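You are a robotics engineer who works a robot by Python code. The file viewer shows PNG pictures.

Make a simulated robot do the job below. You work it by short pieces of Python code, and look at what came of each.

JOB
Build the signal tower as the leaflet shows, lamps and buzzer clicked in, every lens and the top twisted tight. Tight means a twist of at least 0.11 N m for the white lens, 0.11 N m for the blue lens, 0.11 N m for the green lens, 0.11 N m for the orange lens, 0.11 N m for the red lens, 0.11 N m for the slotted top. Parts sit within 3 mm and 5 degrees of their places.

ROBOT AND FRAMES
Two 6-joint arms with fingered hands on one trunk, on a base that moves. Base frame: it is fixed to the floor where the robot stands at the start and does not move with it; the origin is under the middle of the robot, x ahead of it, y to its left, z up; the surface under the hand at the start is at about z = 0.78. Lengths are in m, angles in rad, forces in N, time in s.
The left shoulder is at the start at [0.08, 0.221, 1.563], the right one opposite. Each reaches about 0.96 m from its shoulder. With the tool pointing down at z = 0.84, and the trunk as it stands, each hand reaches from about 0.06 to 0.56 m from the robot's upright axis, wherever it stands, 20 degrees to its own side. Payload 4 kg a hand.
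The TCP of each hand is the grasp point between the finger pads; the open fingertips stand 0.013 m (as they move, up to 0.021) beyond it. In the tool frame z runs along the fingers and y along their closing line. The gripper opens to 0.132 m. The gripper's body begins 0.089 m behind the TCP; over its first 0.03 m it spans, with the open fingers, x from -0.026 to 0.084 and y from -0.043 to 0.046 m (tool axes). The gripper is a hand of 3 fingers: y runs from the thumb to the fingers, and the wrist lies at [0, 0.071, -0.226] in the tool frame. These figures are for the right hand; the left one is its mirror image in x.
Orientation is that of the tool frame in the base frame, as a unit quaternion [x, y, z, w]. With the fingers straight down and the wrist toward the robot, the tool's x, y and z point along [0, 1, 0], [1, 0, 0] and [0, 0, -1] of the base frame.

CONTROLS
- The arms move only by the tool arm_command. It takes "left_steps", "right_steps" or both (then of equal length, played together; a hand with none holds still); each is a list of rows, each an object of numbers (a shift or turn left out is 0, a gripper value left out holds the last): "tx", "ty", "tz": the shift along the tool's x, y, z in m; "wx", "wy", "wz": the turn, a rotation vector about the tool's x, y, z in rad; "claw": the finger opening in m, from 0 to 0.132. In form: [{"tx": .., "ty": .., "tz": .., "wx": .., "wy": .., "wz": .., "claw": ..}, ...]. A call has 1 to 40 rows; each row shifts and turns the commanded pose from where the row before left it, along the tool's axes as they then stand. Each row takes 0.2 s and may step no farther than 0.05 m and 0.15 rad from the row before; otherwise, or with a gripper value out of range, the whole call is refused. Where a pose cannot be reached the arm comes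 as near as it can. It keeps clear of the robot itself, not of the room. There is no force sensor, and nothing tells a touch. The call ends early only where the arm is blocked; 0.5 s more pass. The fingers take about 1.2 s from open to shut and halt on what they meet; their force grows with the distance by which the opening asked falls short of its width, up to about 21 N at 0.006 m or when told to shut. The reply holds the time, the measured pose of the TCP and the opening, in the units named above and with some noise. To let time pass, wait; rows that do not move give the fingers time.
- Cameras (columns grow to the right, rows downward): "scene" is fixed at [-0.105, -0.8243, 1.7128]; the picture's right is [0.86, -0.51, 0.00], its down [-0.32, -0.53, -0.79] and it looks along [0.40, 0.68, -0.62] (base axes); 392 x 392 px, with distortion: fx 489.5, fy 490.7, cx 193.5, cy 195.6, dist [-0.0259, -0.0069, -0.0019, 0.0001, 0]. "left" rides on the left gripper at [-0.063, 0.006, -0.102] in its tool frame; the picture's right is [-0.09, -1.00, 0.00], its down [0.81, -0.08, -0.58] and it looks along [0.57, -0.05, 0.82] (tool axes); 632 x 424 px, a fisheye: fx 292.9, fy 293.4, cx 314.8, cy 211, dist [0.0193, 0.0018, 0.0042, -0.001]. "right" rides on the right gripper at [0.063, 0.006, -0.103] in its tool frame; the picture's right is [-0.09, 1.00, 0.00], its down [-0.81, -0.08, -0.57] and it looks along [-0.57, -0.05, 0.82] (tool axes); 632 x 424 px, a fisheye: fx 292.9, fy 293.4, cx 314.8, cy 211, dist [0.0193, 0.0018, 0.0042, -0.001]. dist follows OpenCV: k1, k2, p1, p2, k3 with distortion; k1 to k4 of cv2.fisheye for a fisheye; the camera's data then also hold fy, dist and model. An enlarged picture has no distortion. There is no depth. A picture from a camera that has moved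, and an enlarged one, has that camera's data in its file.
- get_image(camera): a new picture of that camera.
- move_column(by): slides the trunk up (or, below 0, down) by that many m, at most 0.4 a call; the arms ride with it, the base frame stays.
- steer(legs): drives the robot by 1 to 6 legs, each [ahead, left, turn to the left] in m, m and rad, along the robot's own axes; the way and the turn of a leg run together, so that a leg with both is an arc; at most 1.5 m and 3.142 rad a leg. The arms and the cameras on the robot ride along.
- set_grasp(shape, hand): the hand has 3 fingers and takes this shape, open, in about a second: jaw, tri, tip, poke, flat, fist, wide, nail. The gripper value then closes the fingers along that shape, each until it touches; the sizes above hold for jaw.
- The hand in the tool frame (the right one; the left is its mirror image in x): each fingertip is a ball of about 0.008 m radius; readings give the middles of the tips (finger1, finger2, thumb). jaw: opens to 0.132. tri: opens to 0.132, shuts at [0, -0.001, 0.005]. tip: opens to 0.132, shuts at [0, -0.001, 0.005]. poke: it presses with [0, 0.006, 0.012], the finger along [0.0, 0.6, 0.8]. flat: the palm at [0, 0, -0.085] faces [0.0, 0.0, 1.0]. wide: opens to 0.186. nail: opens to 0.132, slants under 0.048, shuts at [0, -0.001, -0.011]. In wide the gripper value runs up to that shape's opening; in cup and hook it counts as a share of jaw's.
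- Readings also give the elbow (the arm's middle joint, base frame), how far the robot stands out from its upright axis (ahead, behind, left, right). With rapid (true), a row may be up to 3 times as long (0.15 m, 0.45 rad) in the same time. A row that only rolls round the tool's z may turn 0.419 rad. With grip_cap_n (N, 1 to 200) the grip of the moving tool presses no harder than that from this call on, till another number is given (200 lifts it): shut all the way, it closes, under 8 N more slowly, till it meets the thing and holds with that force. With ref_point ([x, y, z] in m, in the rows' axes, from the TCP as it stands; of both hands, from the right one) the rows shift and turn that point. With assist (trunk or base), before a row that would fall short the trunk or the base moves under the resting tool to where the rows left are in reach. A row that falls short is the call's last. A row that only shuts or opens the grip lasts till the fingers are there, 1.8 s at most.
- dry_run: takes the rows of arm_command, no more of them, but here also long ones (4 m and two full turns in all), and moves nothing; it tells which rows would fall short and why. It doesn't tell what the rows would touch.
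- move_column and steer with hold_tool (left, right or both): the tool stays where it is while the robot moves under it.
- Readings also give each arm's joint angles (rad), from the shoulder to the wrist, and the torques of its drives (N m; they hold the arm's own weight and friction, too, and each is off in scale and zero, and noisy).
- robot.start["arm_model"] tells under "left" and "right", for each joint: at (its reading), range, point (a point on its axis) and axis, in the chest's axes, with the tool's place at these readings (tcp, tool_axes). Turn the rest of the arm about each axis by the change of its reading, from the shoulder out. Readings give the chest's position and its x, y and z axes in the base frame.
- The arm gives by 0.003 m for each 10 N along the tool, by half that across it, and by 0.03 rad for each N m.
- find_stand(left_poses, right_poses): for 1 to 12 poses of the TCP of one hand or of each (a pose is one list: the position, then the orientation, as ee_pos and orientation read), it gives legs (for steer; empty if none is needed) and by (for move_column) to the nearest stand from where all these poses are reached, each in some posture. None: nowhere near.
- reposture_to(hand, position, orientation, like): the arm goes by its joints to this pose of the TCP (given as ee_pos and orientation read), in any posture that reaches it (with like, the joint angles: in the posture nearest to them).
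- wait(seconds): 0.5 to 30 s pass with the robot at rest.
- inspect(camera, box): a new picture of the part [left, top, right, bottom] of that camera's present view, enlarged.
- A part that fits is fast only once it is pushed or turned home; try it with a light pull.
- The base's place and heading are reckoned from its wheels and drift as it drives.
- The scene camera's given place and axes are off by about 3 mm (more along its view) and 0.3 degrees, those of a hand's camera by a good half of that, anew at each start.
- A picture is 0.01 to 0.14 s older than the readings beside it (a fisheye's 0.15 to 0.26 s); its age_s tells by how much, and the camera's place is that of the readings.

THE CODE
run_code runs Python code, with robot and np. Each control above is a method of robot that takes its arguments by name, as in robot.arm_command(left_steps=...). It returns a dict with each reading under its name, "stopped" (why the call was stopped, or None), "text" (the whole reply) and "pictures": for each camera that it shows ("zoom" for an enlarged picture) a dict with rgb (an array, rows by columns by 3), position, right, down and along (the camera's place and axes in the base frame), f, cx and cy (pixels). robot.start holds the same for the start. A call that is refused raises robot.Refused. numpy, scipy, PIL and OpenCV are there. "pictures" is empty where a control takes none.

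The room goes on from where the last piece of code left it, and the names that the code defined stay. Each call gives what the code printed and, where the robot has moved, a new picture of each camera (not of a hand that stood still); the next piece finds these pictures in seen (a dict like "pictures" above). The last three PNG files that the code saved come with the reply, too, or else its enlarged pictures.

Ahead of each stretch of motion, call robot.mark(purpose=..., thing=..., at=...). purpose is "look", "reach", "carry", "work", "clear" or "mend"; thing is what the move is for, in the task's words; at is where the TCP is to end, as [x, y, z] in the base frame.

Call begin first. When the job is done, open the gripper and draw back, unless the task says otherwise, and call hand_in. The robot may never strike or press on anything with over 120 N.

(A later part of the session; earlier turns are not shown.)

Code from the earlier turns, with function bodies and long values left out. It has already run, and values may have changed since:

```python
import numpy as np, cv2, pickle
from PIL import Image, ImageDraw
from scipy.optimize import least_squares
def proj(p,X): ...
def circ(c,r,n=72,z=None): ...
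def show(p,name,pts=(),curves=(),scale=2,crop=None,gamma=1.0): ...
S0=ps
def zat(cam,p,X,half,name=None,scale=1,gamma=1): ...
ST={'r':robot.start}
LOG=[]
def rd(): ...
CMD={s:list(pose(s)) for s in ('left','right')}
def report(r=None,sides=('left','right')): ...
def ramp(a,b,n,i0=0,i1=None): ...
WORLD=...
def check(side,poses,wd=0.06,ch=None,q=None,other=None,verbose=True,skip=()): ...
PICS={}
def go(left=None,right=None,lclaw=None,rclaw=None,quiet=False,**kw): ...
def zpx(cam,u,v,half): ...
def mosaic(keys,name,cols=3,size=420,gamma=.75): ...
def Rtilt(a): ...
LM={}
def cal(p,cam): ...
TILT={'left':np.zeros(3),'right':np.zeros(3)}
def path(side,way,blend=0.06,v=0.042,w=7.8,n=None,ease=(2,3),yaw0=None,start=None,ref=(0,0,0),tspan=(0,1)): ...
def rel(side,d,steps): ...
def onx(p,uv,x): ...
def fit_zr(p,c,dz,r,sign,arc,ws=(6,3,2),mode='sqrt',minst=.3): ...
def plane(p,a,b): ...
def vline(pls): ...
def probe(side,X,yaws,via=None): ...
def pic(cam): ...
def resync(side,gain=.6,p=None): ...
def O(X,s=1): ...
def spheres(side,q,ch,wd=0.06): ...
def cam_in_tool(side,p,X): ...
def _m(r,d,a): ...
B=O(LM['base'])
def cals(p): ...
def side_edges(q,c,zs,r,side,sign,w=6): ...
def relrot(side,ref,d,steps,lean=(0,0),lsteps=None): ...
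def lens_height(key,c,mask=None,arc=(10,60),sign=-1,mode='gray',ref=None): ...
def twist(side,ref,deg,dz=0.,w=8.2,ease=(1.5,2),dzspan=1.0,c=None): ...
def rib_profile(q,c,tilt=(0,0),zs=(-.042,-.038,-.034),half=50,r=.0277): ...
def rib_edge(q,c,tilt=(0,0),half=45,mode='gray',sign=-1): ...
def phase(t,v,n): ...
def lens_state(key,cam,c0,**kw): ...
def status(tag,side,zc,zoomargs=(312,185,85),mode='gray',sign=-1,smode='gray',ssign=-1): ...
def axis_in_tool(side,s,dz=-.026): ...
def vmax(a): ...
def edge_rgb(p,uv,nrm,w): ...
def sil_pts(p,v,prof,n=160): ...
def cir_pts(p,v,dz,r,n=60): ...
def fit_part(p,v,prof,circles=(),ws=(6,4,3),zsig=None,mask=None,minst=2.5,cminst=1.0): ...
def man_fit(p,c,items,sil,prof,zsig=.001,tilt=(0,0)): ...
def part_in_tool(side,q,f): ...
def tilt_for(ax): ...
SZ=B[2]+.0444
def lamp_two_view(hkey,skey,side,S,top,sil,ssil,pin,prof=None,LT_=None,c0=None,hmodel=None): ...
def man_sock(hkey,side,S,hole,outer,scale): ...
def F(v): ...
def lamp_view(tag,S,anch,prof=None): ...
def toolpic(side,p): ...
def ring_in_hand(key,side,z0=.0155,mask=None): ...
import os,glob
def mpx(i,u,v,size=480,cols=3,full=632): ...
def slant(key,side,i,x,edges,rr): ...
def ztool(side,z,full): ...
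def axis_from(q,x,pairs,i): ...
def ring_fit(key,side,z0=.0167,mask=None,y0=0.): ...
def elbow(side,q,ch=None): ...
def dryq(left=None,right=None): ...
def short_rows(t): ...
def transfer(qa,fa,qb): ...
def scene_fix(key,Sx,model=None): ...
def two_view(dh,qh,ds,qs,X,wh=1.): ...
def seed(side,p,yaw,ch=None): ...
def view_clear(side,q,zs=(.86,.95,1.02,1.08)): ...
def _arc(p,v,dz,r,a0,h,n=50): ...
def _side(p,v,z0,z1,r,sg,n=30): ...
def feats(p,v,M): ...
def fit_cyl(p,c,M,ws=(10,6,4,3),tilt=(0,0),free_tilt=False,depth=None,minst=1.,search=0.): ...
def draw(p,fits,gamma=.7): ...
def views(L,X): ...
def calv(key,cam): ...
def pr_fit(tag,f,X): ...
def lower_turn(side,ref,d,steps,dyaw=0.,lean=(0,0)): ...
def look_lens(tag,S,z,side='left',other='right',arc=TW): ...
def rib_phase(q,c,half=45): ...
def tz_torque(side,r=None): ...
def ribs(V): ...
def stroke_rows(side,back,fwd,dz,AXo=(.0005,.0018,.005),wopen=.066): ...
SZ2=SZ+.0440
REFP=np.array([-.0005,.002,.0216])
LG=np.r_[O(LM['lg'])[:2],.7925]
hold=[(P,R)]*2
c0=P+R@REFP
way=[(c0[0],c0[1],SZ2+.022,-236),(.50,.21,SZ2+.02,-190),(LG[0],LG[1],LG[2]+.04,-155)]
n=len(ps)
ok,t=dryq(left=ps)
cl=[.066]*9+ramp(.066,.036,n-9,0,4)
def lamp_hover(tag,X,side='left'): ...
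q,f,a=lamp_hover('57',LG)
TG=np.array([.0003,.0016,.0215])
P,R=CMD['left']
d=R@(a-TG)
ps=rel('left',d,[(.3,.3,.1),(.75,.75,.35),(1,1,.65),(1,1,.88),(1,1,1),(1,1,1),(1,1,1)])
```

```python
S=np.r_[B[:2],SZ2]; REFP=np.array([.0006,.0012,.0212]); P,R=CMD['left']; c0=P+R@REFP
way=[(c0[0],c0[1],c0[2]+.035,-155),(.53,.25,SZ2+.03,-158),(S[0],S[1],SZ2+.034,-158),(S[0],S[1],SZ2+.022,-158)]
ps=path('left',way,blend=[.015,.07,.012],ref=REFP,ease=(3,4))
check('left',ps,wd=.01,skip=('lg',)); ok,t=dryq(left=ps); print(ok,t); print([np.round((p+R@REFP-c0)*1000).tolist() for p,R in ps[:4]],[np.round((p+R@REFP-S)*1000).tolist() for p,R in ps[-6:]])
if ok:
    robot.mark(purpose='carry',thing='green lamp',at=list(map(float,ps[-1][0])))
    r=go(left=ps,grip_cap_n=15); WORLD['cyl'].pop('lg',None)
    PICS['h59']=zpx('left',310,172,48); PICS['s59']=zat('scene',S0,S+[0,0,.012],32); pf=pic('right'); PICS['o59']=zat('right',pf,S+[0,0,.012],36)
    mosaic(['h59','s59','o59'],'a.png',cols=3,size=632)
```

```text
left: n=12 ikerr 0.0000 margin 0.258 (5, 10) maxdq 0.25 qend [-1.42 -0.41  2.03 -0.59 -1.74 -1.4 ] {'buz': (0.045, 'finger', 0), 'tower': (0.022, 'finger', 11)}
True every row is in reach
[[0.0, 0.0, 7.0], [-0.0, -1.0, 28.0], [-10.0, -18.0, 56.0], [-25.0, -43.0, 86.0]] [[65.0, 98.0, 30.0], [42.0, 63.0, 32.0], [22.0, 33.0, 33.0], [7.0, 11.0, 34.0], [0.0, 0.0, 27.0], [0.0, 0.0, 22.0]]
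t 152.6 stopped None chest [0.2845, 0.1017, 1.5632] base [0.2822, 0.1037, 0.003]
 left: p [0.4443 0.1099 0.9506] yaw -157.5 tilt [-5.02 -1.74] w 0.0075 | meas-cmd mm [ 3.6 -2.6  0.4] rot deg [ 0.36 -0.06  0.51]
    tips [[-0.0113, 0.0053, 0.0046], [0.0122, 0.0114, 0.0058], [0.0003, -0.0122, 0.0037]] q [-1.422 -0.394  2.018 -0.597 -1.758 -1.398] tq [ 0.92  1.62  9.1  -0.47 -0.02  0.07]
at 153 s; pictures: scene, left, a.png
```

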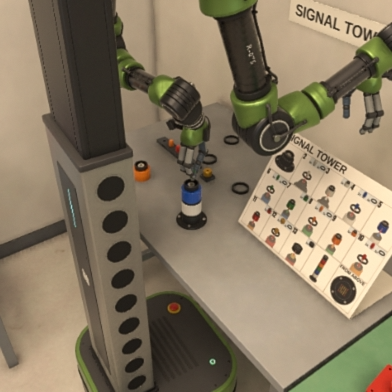

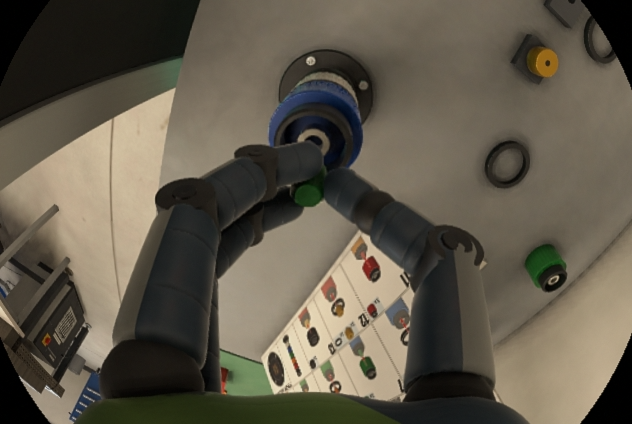

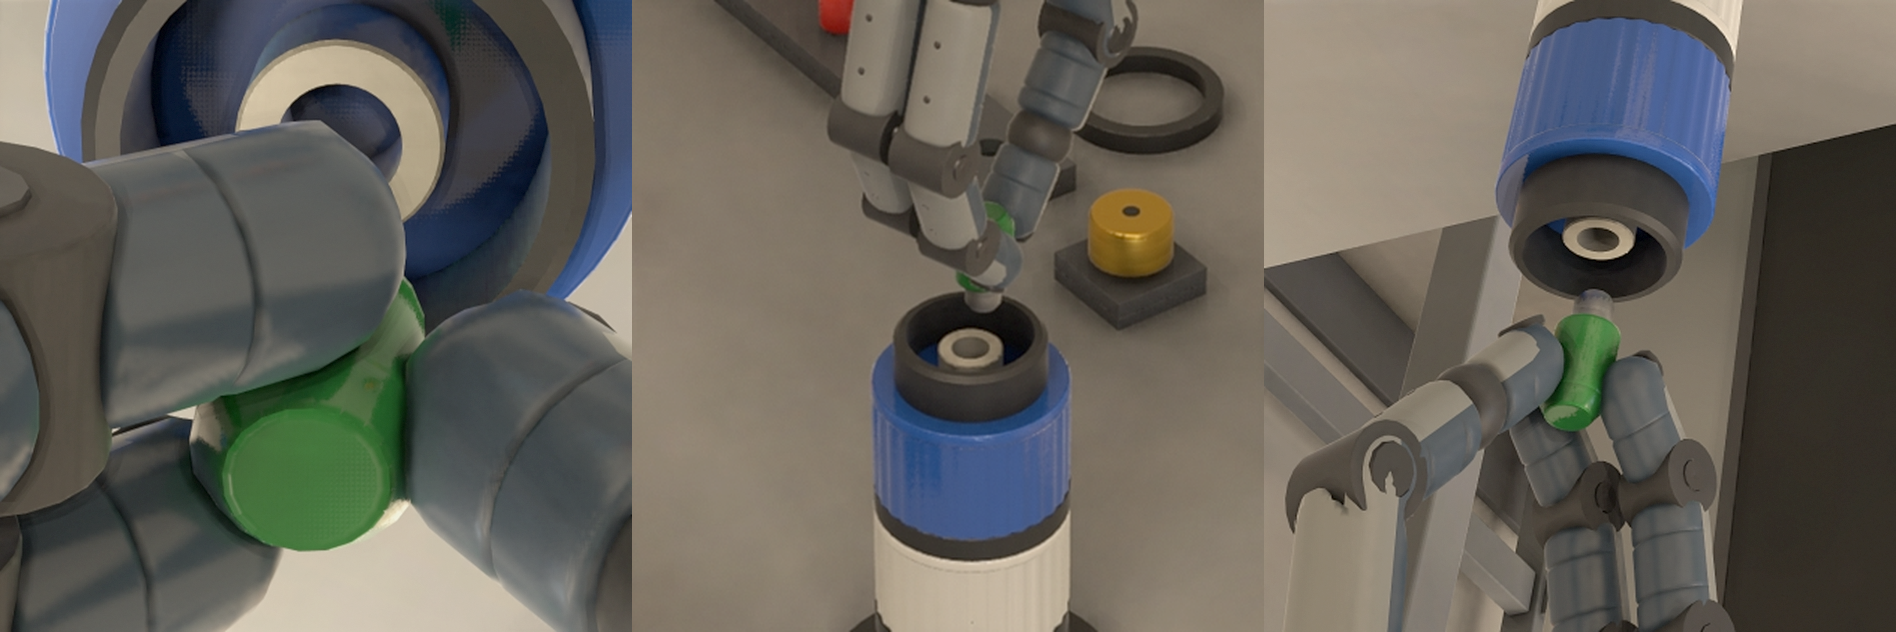

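```python
src='''
def anchor_cyl(q,S,M,tag='',**kw):
    f=fit_cyl(q,S,M,**kw); pr_fit('anchor '+tag,f,S); q['position']=q['position']+(S-f['c']); f['c']=np.array(S,float); return f
def fit_joint(L,c,tilt=(0,0),ws=(1.6,1.,.6,.4,.3),minst=1.2,tsig=10.):
    """L: (picture, model, weight); windows in mm"""
    c=np.array(c,float); V=lambda x:np.r_[c+x[:3]/1000,np.array(tilt)+x[3:]/60]; x=np.zeros(5)
    for w in ws:
        E=[]
        for p,M,wt in L:
            k=np.linalg.norm(c-p['position'])/p['f']*1000; P,N=feats(p,V(x),M); e,st,ok=edge_rgb(p,P,N,max(2,round(w/k*4)/4)); E.append((e,ok&(st>minst),k))
        def f(y): return np.concatenate([((e-feats(p,V(y),M)[0])*feats(p,V(y),M)[1]).sum(1)[ok]*k*wt for (p,M,wt),(e,ok,k) in zip(L,E)]+[y[3:]/tsig*.1])
        s=least_squares(f,x,loss='cauchy',f_scale=max(.1,w/4)); x=s.x
    v=V(x); return [dict(c=v[:3],tilt=v[3:],E=[e[ok]],M=M,q=float(np.median(np.abs(s.fun))),n=int(ok.sum()),inl=float((np.abs(s.fun)<.25).mean())) for (p,M,wt),(e,ok,k) in zip(L,E)]
SK_O=[('a',.005,.0179,0,100),('a',0,.00537,0,180),('a',0,.0085,180,90),('a',-.01,.0215,0,55)]
SK_H=[('a',0,.00537,15,75),('a',0,.0085,50,60),('a',.005,.0179,-80,25),('a',.005,.0179,90,35)]
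PIN=[('a',-.0082,.005,0,60),('s',-.008,-.004,.005,1),('s',-.008,-.004,.005,-1)]
LP_O=PIN+[('a',.0004,.0078,0,70),('a',.021,.0054,180,60),('s',.001,.005,.008,1),('s',.001,.005,.008,-1)]
LP_H=[('a',.021,.0056,0,180),('a',.021,.0056,180,60)]
def look_lamp(tag,S,c0,tilt=(0,0),take=True,side='left',other='right',mo=None,mh=None,ms=None,anch=None):
    if take:
        PICS['h'+tag]=zpx(side,310,172,48); PICS['s'+tag]=zat('scene',S0,S+[0,0,.012],32); pf=pic(other); PICS['o'+tag]=zat(other,pf,S+[0,0,.012],36)
    qh=calv('h'+tag,side); qs=calv('s'+tag,'scene'); qo=calv('o'+tag,other)
    ah=anchor_cyl(qh,S,anch[0] if anch else SK_H,'hand',search=5,ws=(12,8,5,4)); as_=anchor_cyl(qs,S,anch[1] if anch else SK_O,'scene',search=3,ws=(4,3,2)); ao=anchor_cyl(qo,S,anch[2] if anch else SK_O,'other',search=4)
    fo=fit_cyl(qo,c0,mo or LP_O,search=5,tilt=tilt,free_tilt=True); fs=fit_cyl(qs,c0,ms or PIN,search=4,tilt=tilt,ws=(4,3,2)); fh=fit_cyl(qh,c0,mh or LP_H,search=4,tilt=tilt,ws=(20,12,6))
    c1=S+views([(fo['c']-S,qo,1),(fs['c']-S,qs,.5),(fh['c']-S,qh,.5)],c0)
    F=fit_joint([(qh,mh or LP_H,1),(qs,ms or PIN,.6),(qo,mo or LP_O,1)],c1,tilt); f=F[0]
    tip=f['c']+Rtilt(f['tilt'])@[0,0,-.009]; pr_fit('lamp',f,S); print('  tip',((tip-S)*1000).round(2),'in tool',[(x*k).round(1) for x,k in zip(part_in_tool(side,qh,f),(1000,57.3))])
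    mosaic([draw(qh,[ah,F[0]]),draw(qs,[as_,F[1]]),draw(qo,[ao,F[2]])],'a.png',cols=3,size=632)
    return dict(f=f,tip=tip,qh=qh,qs=qs,qo=qo,ref=cam_in_tool(side,qh,tip))
'''
open('lib10.py','w').write(src); exec(src)
W=look_lamp('59',S,S+[.003,-.002,.022],take=False)
```

```text
anchor hand [ 1.71 -0.52  0.36] lean [0. 0.] q 0.067 n 149 inl 0.72
  anchor scene [ 1.07 -0.57  0.07] lean [0. 0.] q 0.113 n 189 inl 0.83
  anchor other [ 0.64  0.11 -0.82] lean [0. 0.] q 0.075 n 193 inl 0.86
views mm [ 2.71 -3.19 26.21] miss [0.52, 1.23, 1.29]
  lamp [ 2.45 -3.11 26.65] lean [3.3 2.7] q 0.080 n 82 inl 0.87
  tip [ 1.93 -3.52 17.67] in tool [array([ 1.1,  2.3, 18.2]), array([ -1.4,   1.1, -57.3])]
at 153 s; pictures: a.png
```

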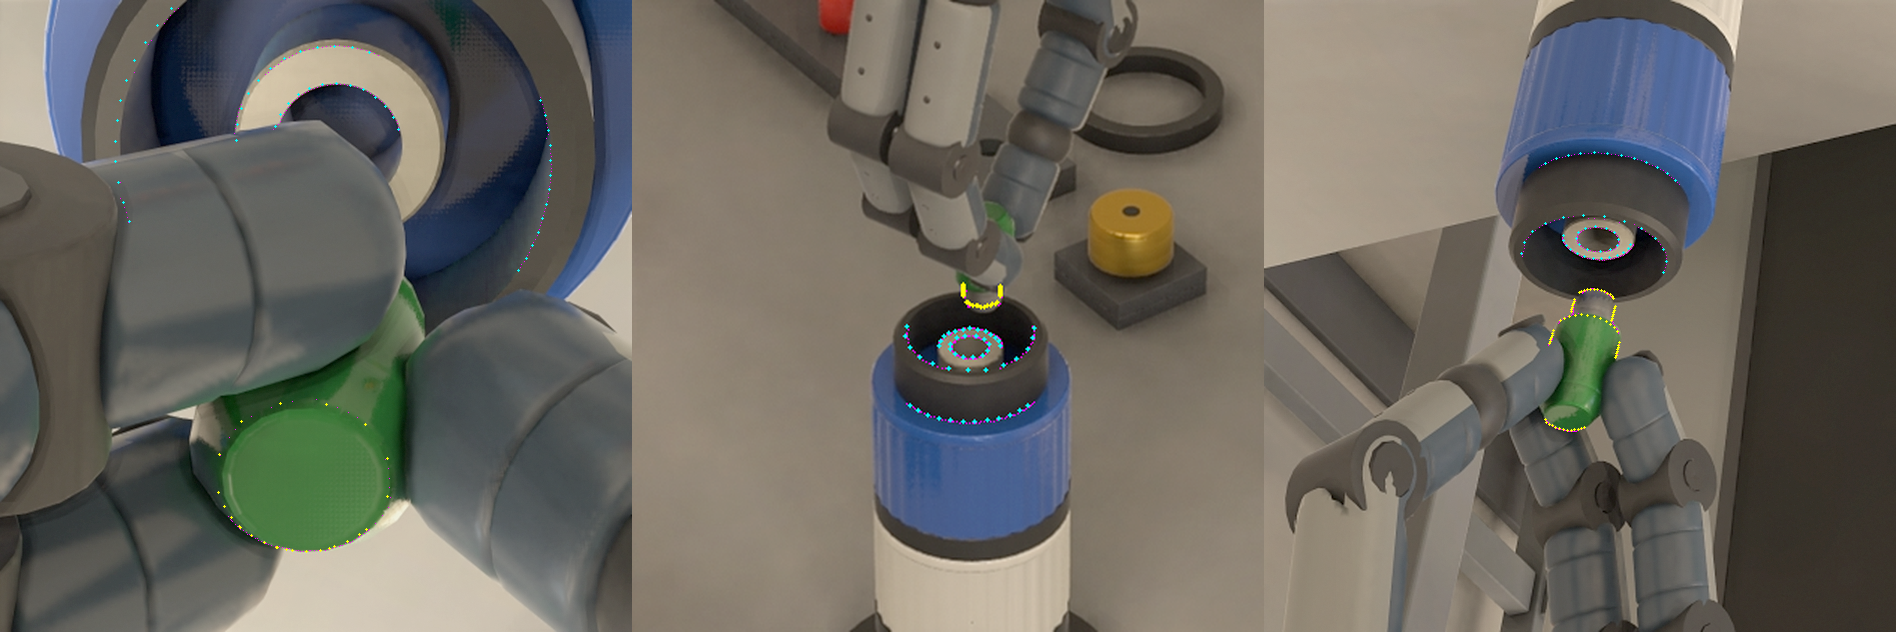

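```python
src='''
LAMPC=[(-.009,.0042),(-.0082,.005),(0.0003,.0078),(.0167,.008),(.021,.0056)]
def crops(L,X,halfs,name='b.png',size=620,gamma=.65):
    """L: (picture, curves)"""
    ims=[]
    for (p,curves),h in zip(L,halfs):
        u,v=proj(p,X)[0]; hp=int(h*p['f']/np.linalg.norm(X-p['position'])); cr=(int(u-hp),int(v-hp),int(u+hp),int(v+hp))
        show(p,'_t.png',curves=curves,crop=cr,scale=size/(2*hp),gamma=gamma); ims.append(Image.open('_t.png').convert('RGB').resize((size,size))); print('crop',cr,round(size/(2*hp),3))
    M=Image.new('RGB',(size*len(ims),size))
    for i,im in enumerate(ims): M.paste(im,(i*size,0))
    M.save(name); os.remove('_t.png')
def rings(f,prof,n=36): return [circ([0,0,z],r,n)@Rtilt(f['tilt']).T+f['c'] for z,r in prof]
'''
open('lib11.py','w').write(src); exec(src)
cv=rings(W['f'],LAMPC)+[circ(S,.00537,30)]
crops([(W['qh'],cv),(W['qs'],cv),(W['qo'],cv)],S+[0.002,-.002,.026],[.02,.03,.03])
```

```text
crop (46, 44, 584, 582) 1.152
crop (148, 101, 282, 235) 4.627
crop (210, 222, 430, 442) 2.818
at 153 s; pictures: b.png
```

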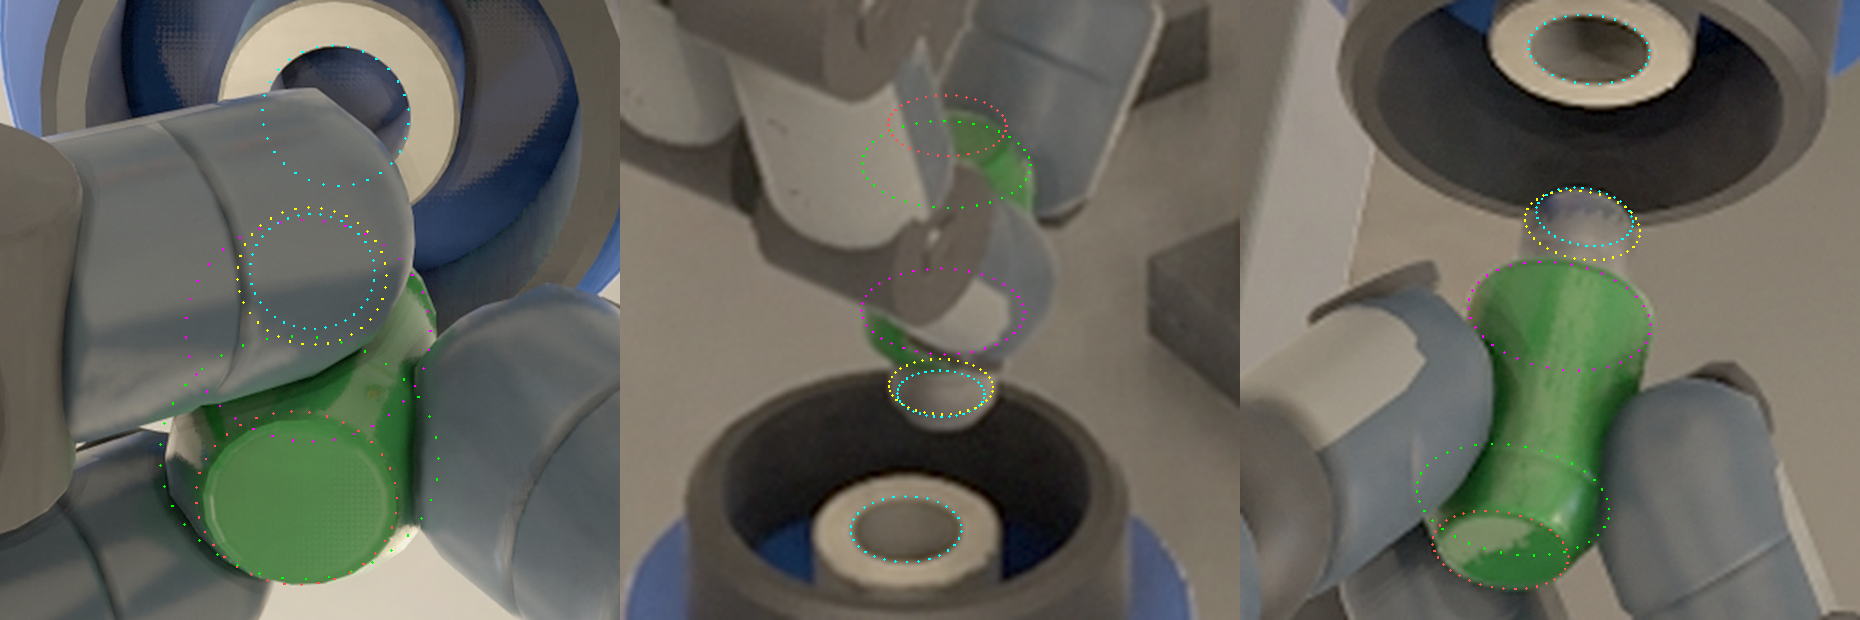

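```python
print({k:PICS[k].get('age_s') for k in ('h59','s59','o59')})
W=look_lamp('60',S,S+[.0025,-.003,.025])
print({k:PICS[k].get('age_s') for k in ('h60','s60','o60')})
cv=rings(W['f'],LAMPC)+[circ(S,.00537,30)]
crops([(W['qh'],cv),(W['qs'],cv),(W['qo'],cv)],S+[0.002,-.002,.026],[.02,.03,.03])
```

```text
{'h59': 0.207, 's59': 0.091, 'o59': 0.184}
  anchor hand [ 1.7  -0.52  0.36] lean [0. 0.] q 0.068 n 147 inl 0.72
  anchor scene [ 1.07 -0.57  0.08] lean [0. 0.] q 0.113 n 188 inl 0.81
  anchor other [ 0.64  0.11 -0.83] lean [0. 0.] q 0.075 n 193 inl 0.86
views mm [ 2.6  -3.09 26.1 ] miss [0.53, 1.11, 1.2]
  lamp [ 2.43 -3.11 26.64] lean [3.5 2.7] q 0.073 n 81 inl 0.87
  tip [ 1.89 -3.53 17.67] in tool [array([ 1.1,  2.4, 18.2]), array([ -1.4,   1. , -57.3])]
{'h60': 0.207, 's60': 0.091, 'o60': 0.184}
crop (46, 44, 584, 582) 1.152
crop (148, 101, 282, 235) 4.627
crop (210, 222, 430, 442) 2.818
at 153 s; pictures: a.png, b.png
```

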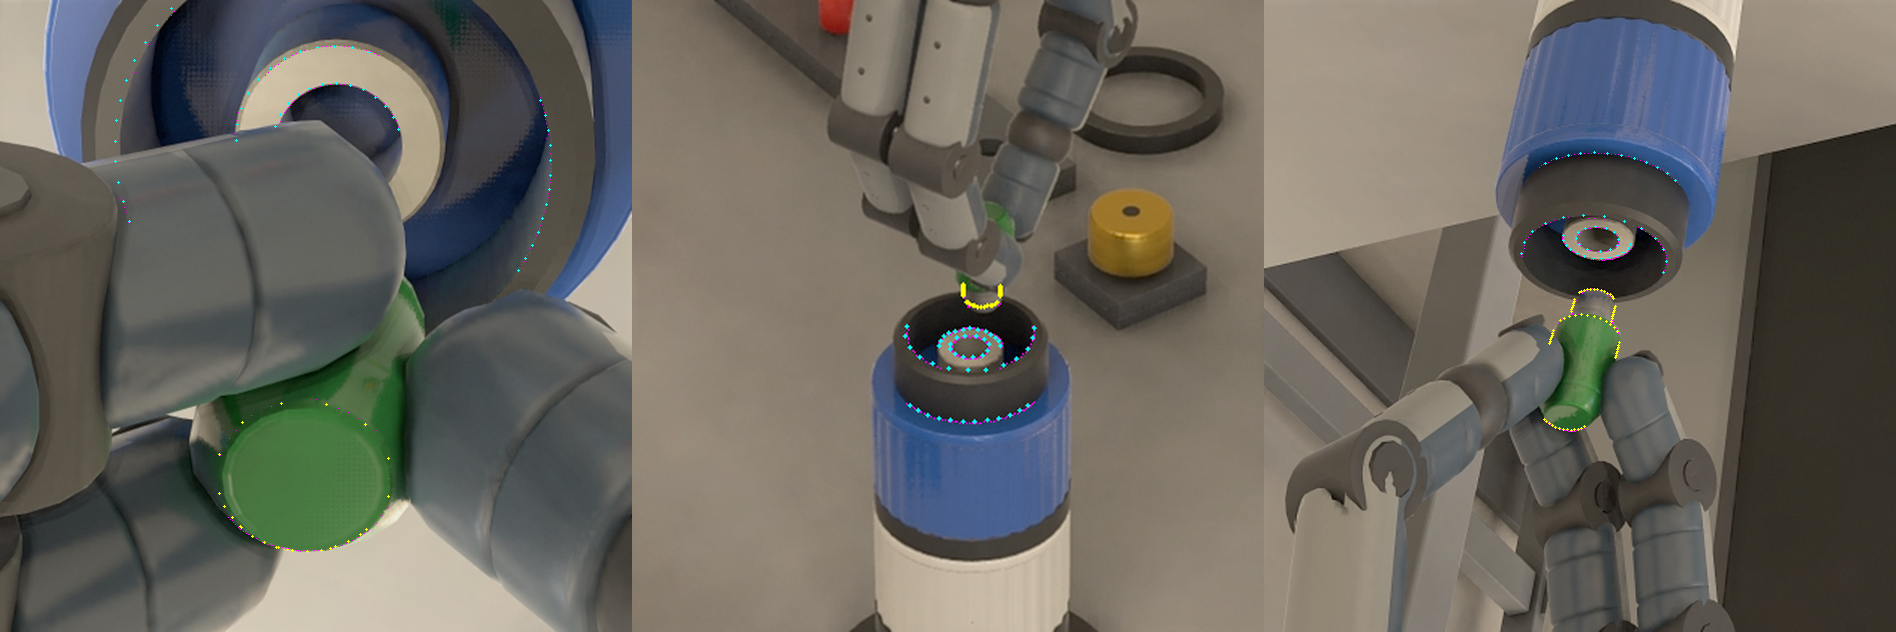

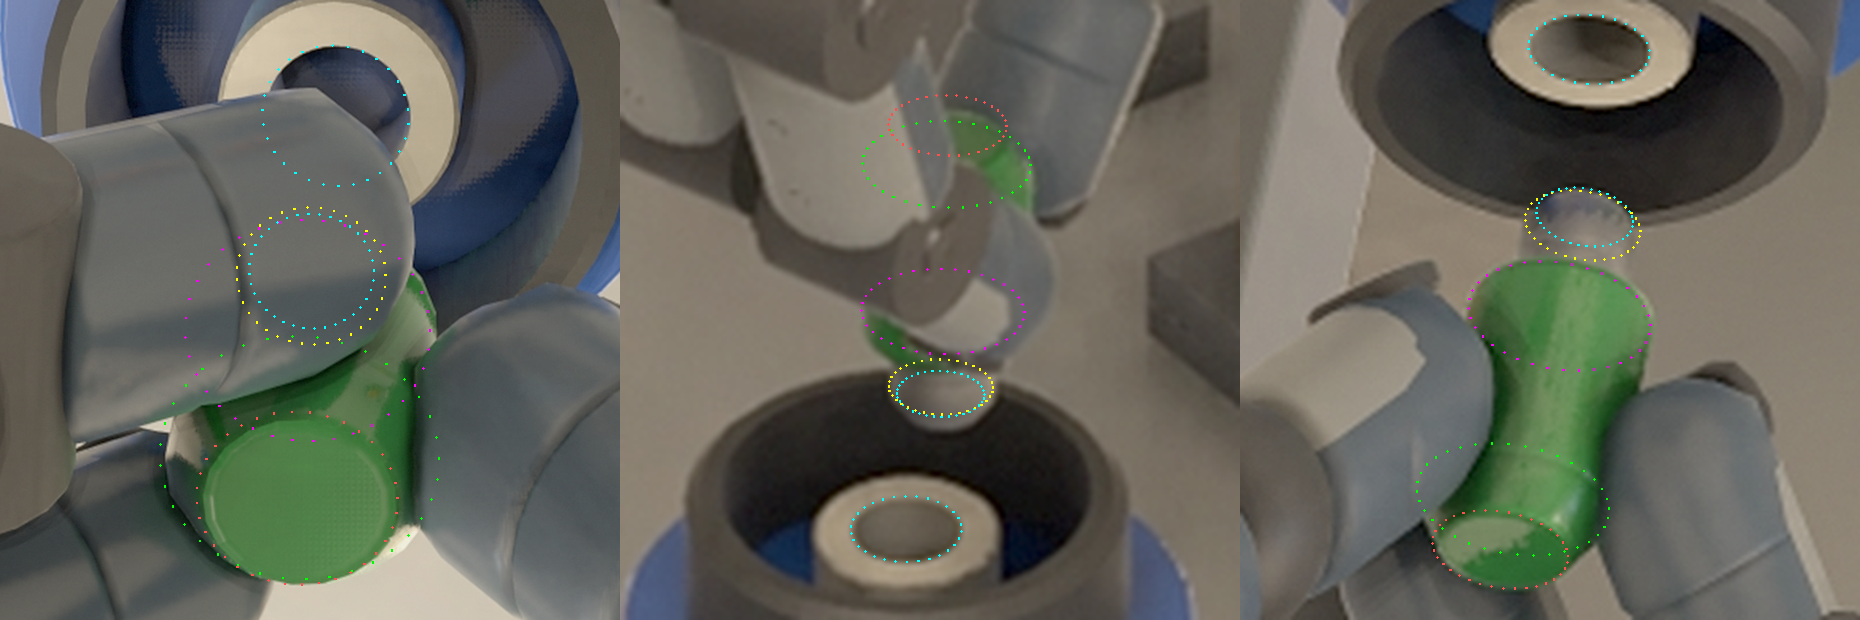

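```python
r=robot.wait(seconds=.5); ST['r']=r; LOG.append(r); report(r,['left'])
W=look_lamp('61',S,S+[.0025,-.003,.023])
cv=rings(W['f'],LAMPC)+[circ(S,.00537,30)]
crops([(W['qh'],cv),(W['qs'],cv),(W['qo'],cv)],S+[0.002,-.002,.024],[.02,.03,.03])
```

```text
t 153.1 stopped None chest [0.2844, 0.1016, 1.5632] base [0.2822, 0.1037, 0.003]
 left: p [0.4443 0.1096 0.9506] yaw -157.5 tilt [-4.98 -1.9 ] w 0.0075 | meas-cmd mm [ 3.6 -2.9  0.4] rot deg [ 0.2  -0.09  0.52]
    tips [[-0.0113, 0.0053, 0.0046], [0.0122, 0.0114, 0.0058], [0.0003, -0.0122, 0.0037]] q [-1.421 -0.394  2.018 -0.595 -1.756 -1.398] tq [ 0.68  0.49  9.83 -0.59 -0.07  0.08]
  anchor hand [ 2.71 -0.74  0.53] lean [0. 0.] q 0.045 n 173 inl 0.85
  anchor scene [ 1.07 -0.57  0.08] lean [0. 0.] q 0.113 n 188 inl 0.82
  anchor other [ 0.56 -0.1  -0.87] lean [0. 0.] q 0.078 n 194 inl 0.88
views mm [ 2.3  -3.75 25.16] miss [0.29, 0.45, 0.81]
  lamp [ 2.02 -3.87 25.24] lean [3.  2.8] q 0.068 n 86 inl 0.91
  tip [ 1.55 -4.3  16.27] in tool [array([ 1.9,  1.9, 19.5]), array([ -1.6,   1.4, -57.3])]
crop (66, 42, 596, 572) 1.17
crop (148, 105, 282, 239) 4.627
crop (212, 214, 432, 434) 2.818
at 153 s; pictures: scene, a.png, b.png
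```

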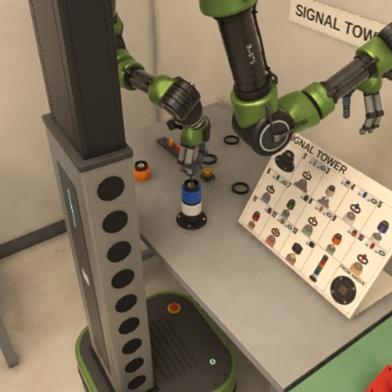

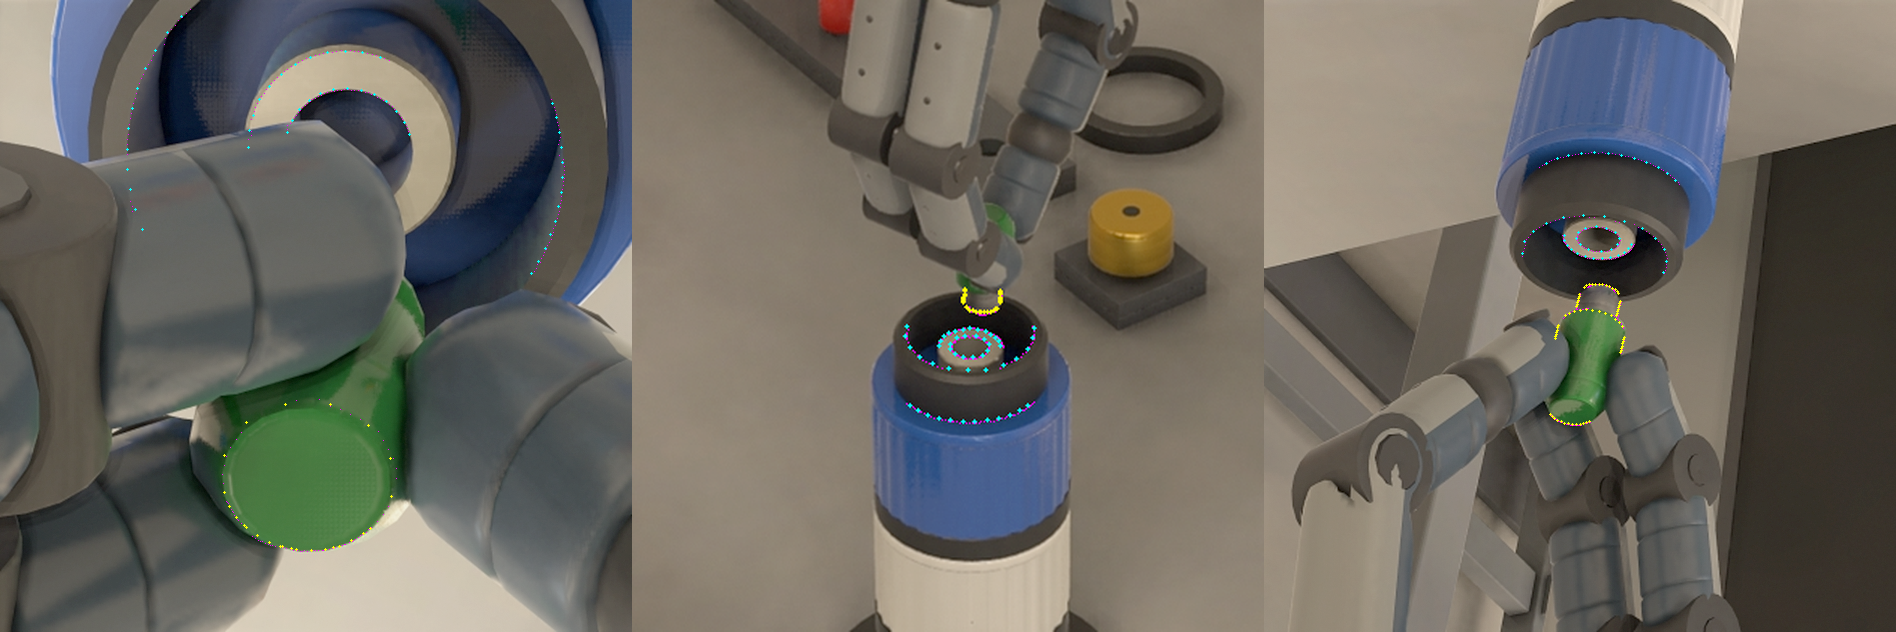

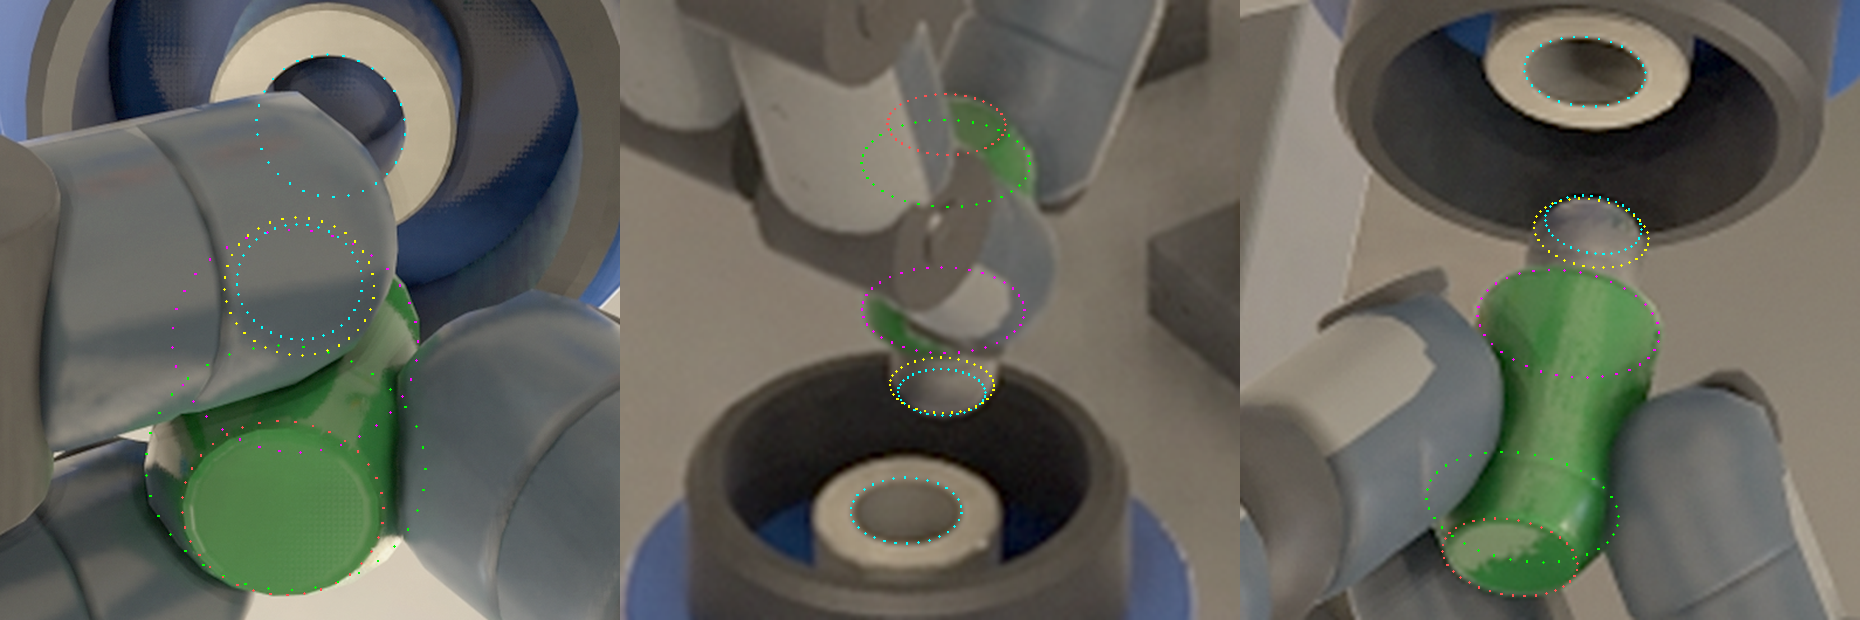

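```python
def settle(ps,k=1): return list(ps)+[ps[-1]]*k
REFT=W['ref'].copy(); e=W['tip']-S; ln=-np.degrees(W['f']['tilt'])
ps=settle(lower_turn('left',REFT,[-e[0],-e[1],.002-e[2]],[(.35,.35,.2),(.75,.75,.55),(1,1,.85),(1,1,1)],lean=ln))
check('left',ps,wd=.01); ok,t=dryq(left=ps); print(ok,t)
if ok:
    robot.mark(purpose='carry',thing='green lamp',at=list(map(float,ps[-1][0])))
    r=go(left=ps,grip_cap_n=15)
    SK_H2=[('a',.005,.0179,0,75),('a',-.01,.0215,0,50)]
    SK_O2=[('a',.005,.0179,0,100),('a',-.01,.0215,0,55),('s',-.008,.002,.0215,1),('s',-.008,.002,.0215,-1)]
    W=look_lamp('62',S,S+[0,0,.011],anch=(SK_H2,SK_O2,SK_O2))
    cv=rings(W['f'],LAMPC)+[circ(S,.00537,30)]
    crops([(W['qh'],cv),(W['qs'],cv),(W['qo'],cv)],S+[0,0,.012],[.02,.03,.03])
```

```text
left: n=5 ikerr 0.0000 margin 0.227 (5, 2) maxdq 0.03 qend [-1.49 -0.39  1.96 -0.64 -1.77 -1.34] {'tower': (0.009, 'finger', 4)}
True every row is in reach
t 154.3 stopped None chest [0.2845, 0.1016, 1.5632] base [0.2822, 0.1037, 0.003]
 left: p [0.4397 0.1127 0.9363] yaw -157.5 tilt [-2.19  1.05] w 0.0076 | meas-cmd mm [ 2.1 -2.7  0.1] rot deg [0.33 0.12 0.35]
    tips [[-0.0113, 0.0053, 0.0046], [0.0122, 0.0114, 0.0058], [0.0003, -0.0122, 0.0037]] q [-1.487 -0.375  1.951 -0.644 -1.789 -1.346] tq [ 1.23  1.6   8.52 -0.59 -0.01  0.1 ]
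  anchor hand [ 1.4  -0.56  0.47] lean [0. 0.] q 0.083 n 73 inl 0.73
  anchor scene [ 1.14 -0.63  0.05] lean [0. 0.] q 0.103 n 121 inl 0.58
  anchor other [ 0.57 -0.11 -0.9 ] lean [0. 0.] q 0.072 n 153 inl 0.87
views mm [ 2.06  0.41 12.77] miss [0.49, 3.32, 3.22]
  lamp [ 3.12 -0.56 13.53] lean [ 2.4 -1.3] q 0.075 n 12 inl 0.84
  tip [ 2.75 -0.36  4.54] in tool [array([ 4.1, -0.4, 14.9]), array([  0.4,  -0.2, -57.3])]
crop (41, 88, 583, 630) 1.144
crop (142, 126, 276, 260) 4.627
crop (218, 175, 434, 391) 2.87
at 154 s; pictures: scene, left, a.png, b.png
```

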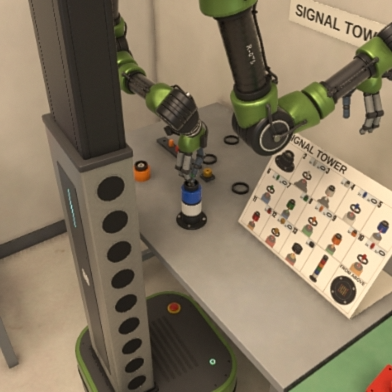

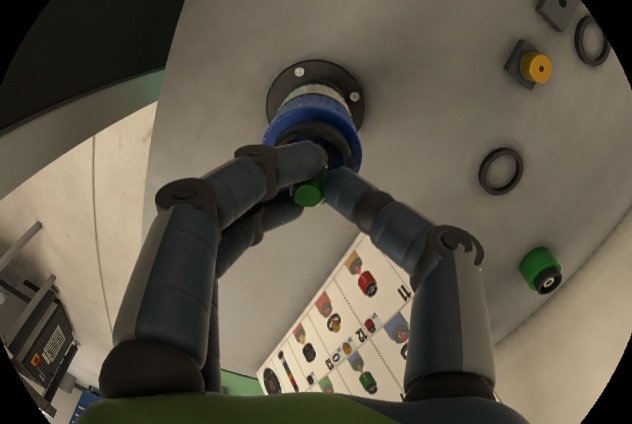

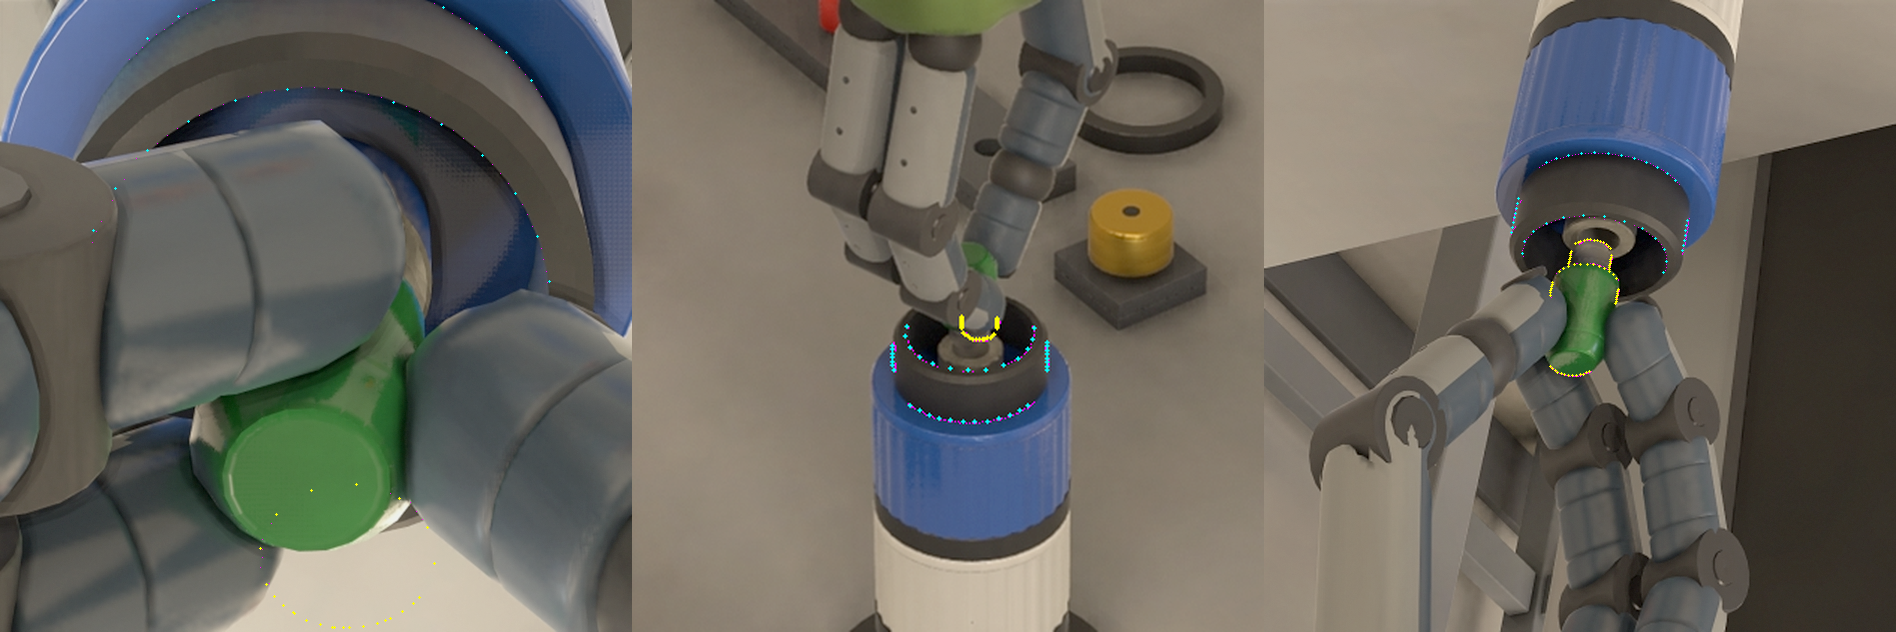

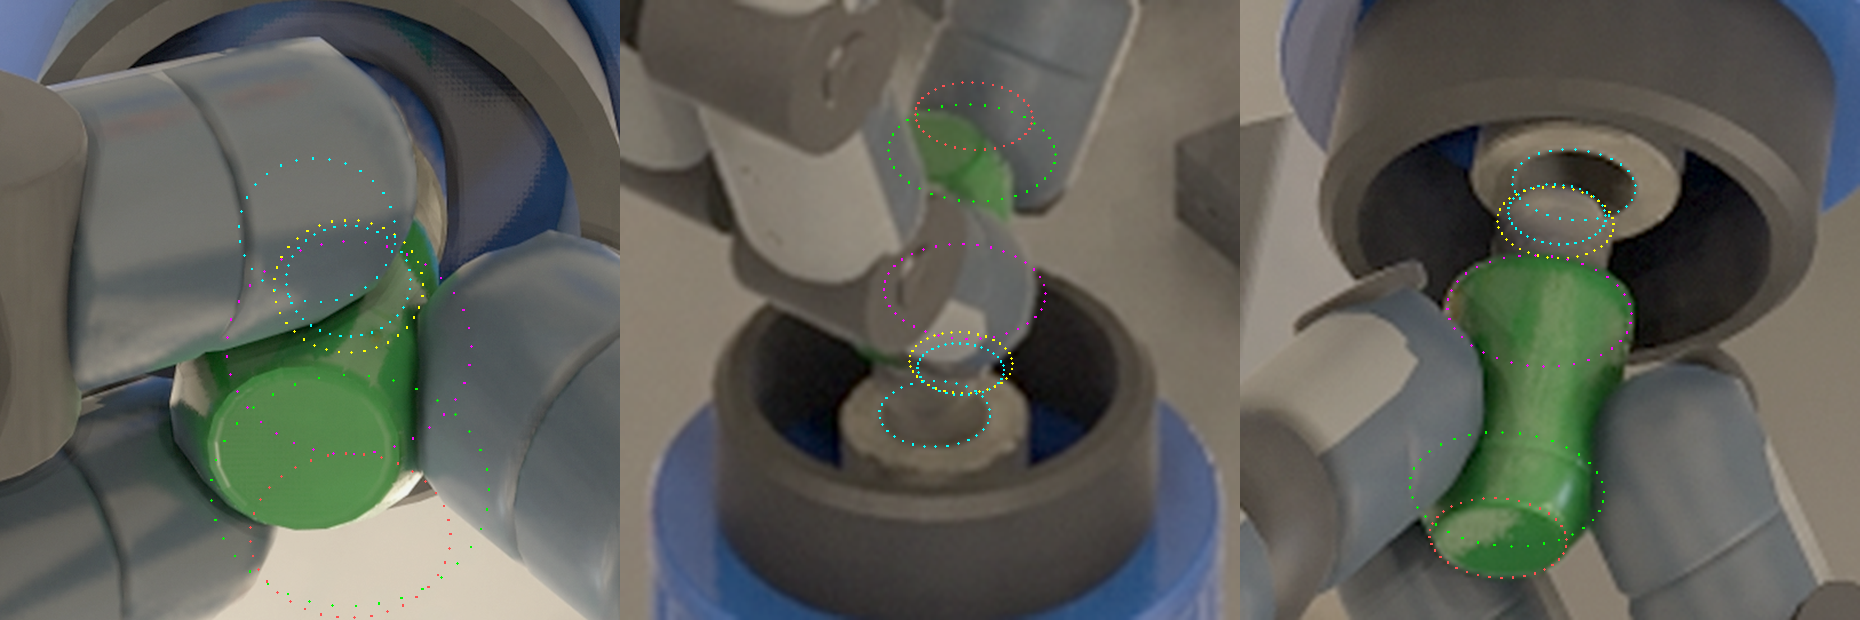

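```python
src='''
SK_H2=[('a',.005,.0179,0,50),('a',-.01,.0215,0,50)]
SK_O2=[('a',.005,.0179,0,100),('a',-.01,.0215,0,55),('a',0,.0085,0,60)]
def look_lamp2(tag,S,ref,c0,take=True,side='left',other='right',mo=None,prof=LAMPC,tipz=-.009):
    """ref: an earlier look with the same grip"""
    if take:
        PICS['h'+tag]=zpx(side,310,172,48); PICS['s'+tag]=zat('scene',S0,S+[0,0,.012],32); pf=pic(other); PICS['o'+tag]=zat(other,pf,S+[0,0,.012],36)
    qh=calv('h'+tag,side); qs=calv('s'+tag,'scene'); qo=calv('o'+tag,other)
    ah=anchor_cyl(qh,S,SK_H2,'hand',search=5,ws=(12,8,5,4)); as_=anchor_cyl(qs,S,SK_O2[:2],'scene',search=3,ws=(4,3,2)); ao=anchor_cyl(qo,S,SK_O2[:2],'other',search=4)
    ft=transfer(ref['qh'],ref['f'],qh); pr_fit('carried over',dict(ft,q=0,n=0,inl=0),S)
    fo=fit_cyl(qo,c0,mo or LP_O,search=3,tilt=ft['tilt']); pr_fit('other',fo,S)
    c=S+views([(fo['c']-S,qo,1),(ft['c']-S,qh,.5)],c0); f=dict(fo,c=c)
    tip=c+Rtilt(f['tilt'])@[0,0,tipz]; print('  tip',((tip-S)*1000).round(2),'in tool',(cam_in_tool(side,qh,c)*1000).round(1))
    cv=rings(f,prof)+[circ(S,.00537,30)]; crops([(qh,cv),(qs,cv),(qo,cv)],c,[.02,.03,.03])
    return dict(f=f,tip=tip,qh=qh,qs=qs,qo=qo,ref=cam_in_tool(side,qh,tip))
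'''
open('lib12.py','w').write(src); exec(src)
W0=look_lamp('61',S,S+[.0025,-.003,.023],take=False); os.remove('a.png')
W=look_lamp2('62',S,W0,S+[0,0,.011],take=False)
```

```text
anchor hand [ 2.71 -0.74  0.53] lean [0. 0.] q 0.045 n 173 inl 0.85
  anchor scene [ 1.07 -0.57  0.08] lean [0. 0.] q 0.113 n 188 inl 0.82
  anchor other [ 0.56 -0.1  -0.87] lean [0. 0.] q 0.078 n 194 inl 0.88
views mm [ 2.3  -3.75 25.16] miss [0.29, 0.45, 0.81]
  lamp [ 2.02 -3.87 25.24] lean [3.  2.8] q 0.068 n 86 inl 0.91
  tip [ 1.55 -4.3  16.27] in tool [array([ 1.9,  1.9, 19.5]), array([ -1.6,   1.4, -57.3])]
  anchor hand [ 1.4  -0.53  0.46] lean [0. 0.] q 0.061 n 76 inl 0.76
  anchor scene [ 1.04 -0.58  0.04] lean [0. 0.] q 0.006 n 84 inl 0.83
  anchor other [ 0.58 -0.1  -0.9 ] lean [0. 0.] q 0.069 n 96 inl 0.90
  carried over [0.04 0.62 9.05] lean [ 0.2 -0.1] q 0.000 n 0 inl 0.00
  other [ 0.22  0.97 11.46] lean [ 0.2 -0.1] q 0.136 n 235 inl 0.62
views mm [-0.41  1.39 10.98] miss [0.07, 0.15]
  tip [-0.44  1.41  1.98] in tool [ 1.   2.1 17.6]
crop (46, 65, 586, 605) 1.148
crop (139, 126, 273, 260) 4.627
crop (214, 173, 430, 389) 2.87
at 154 s; pictures: b.png
```

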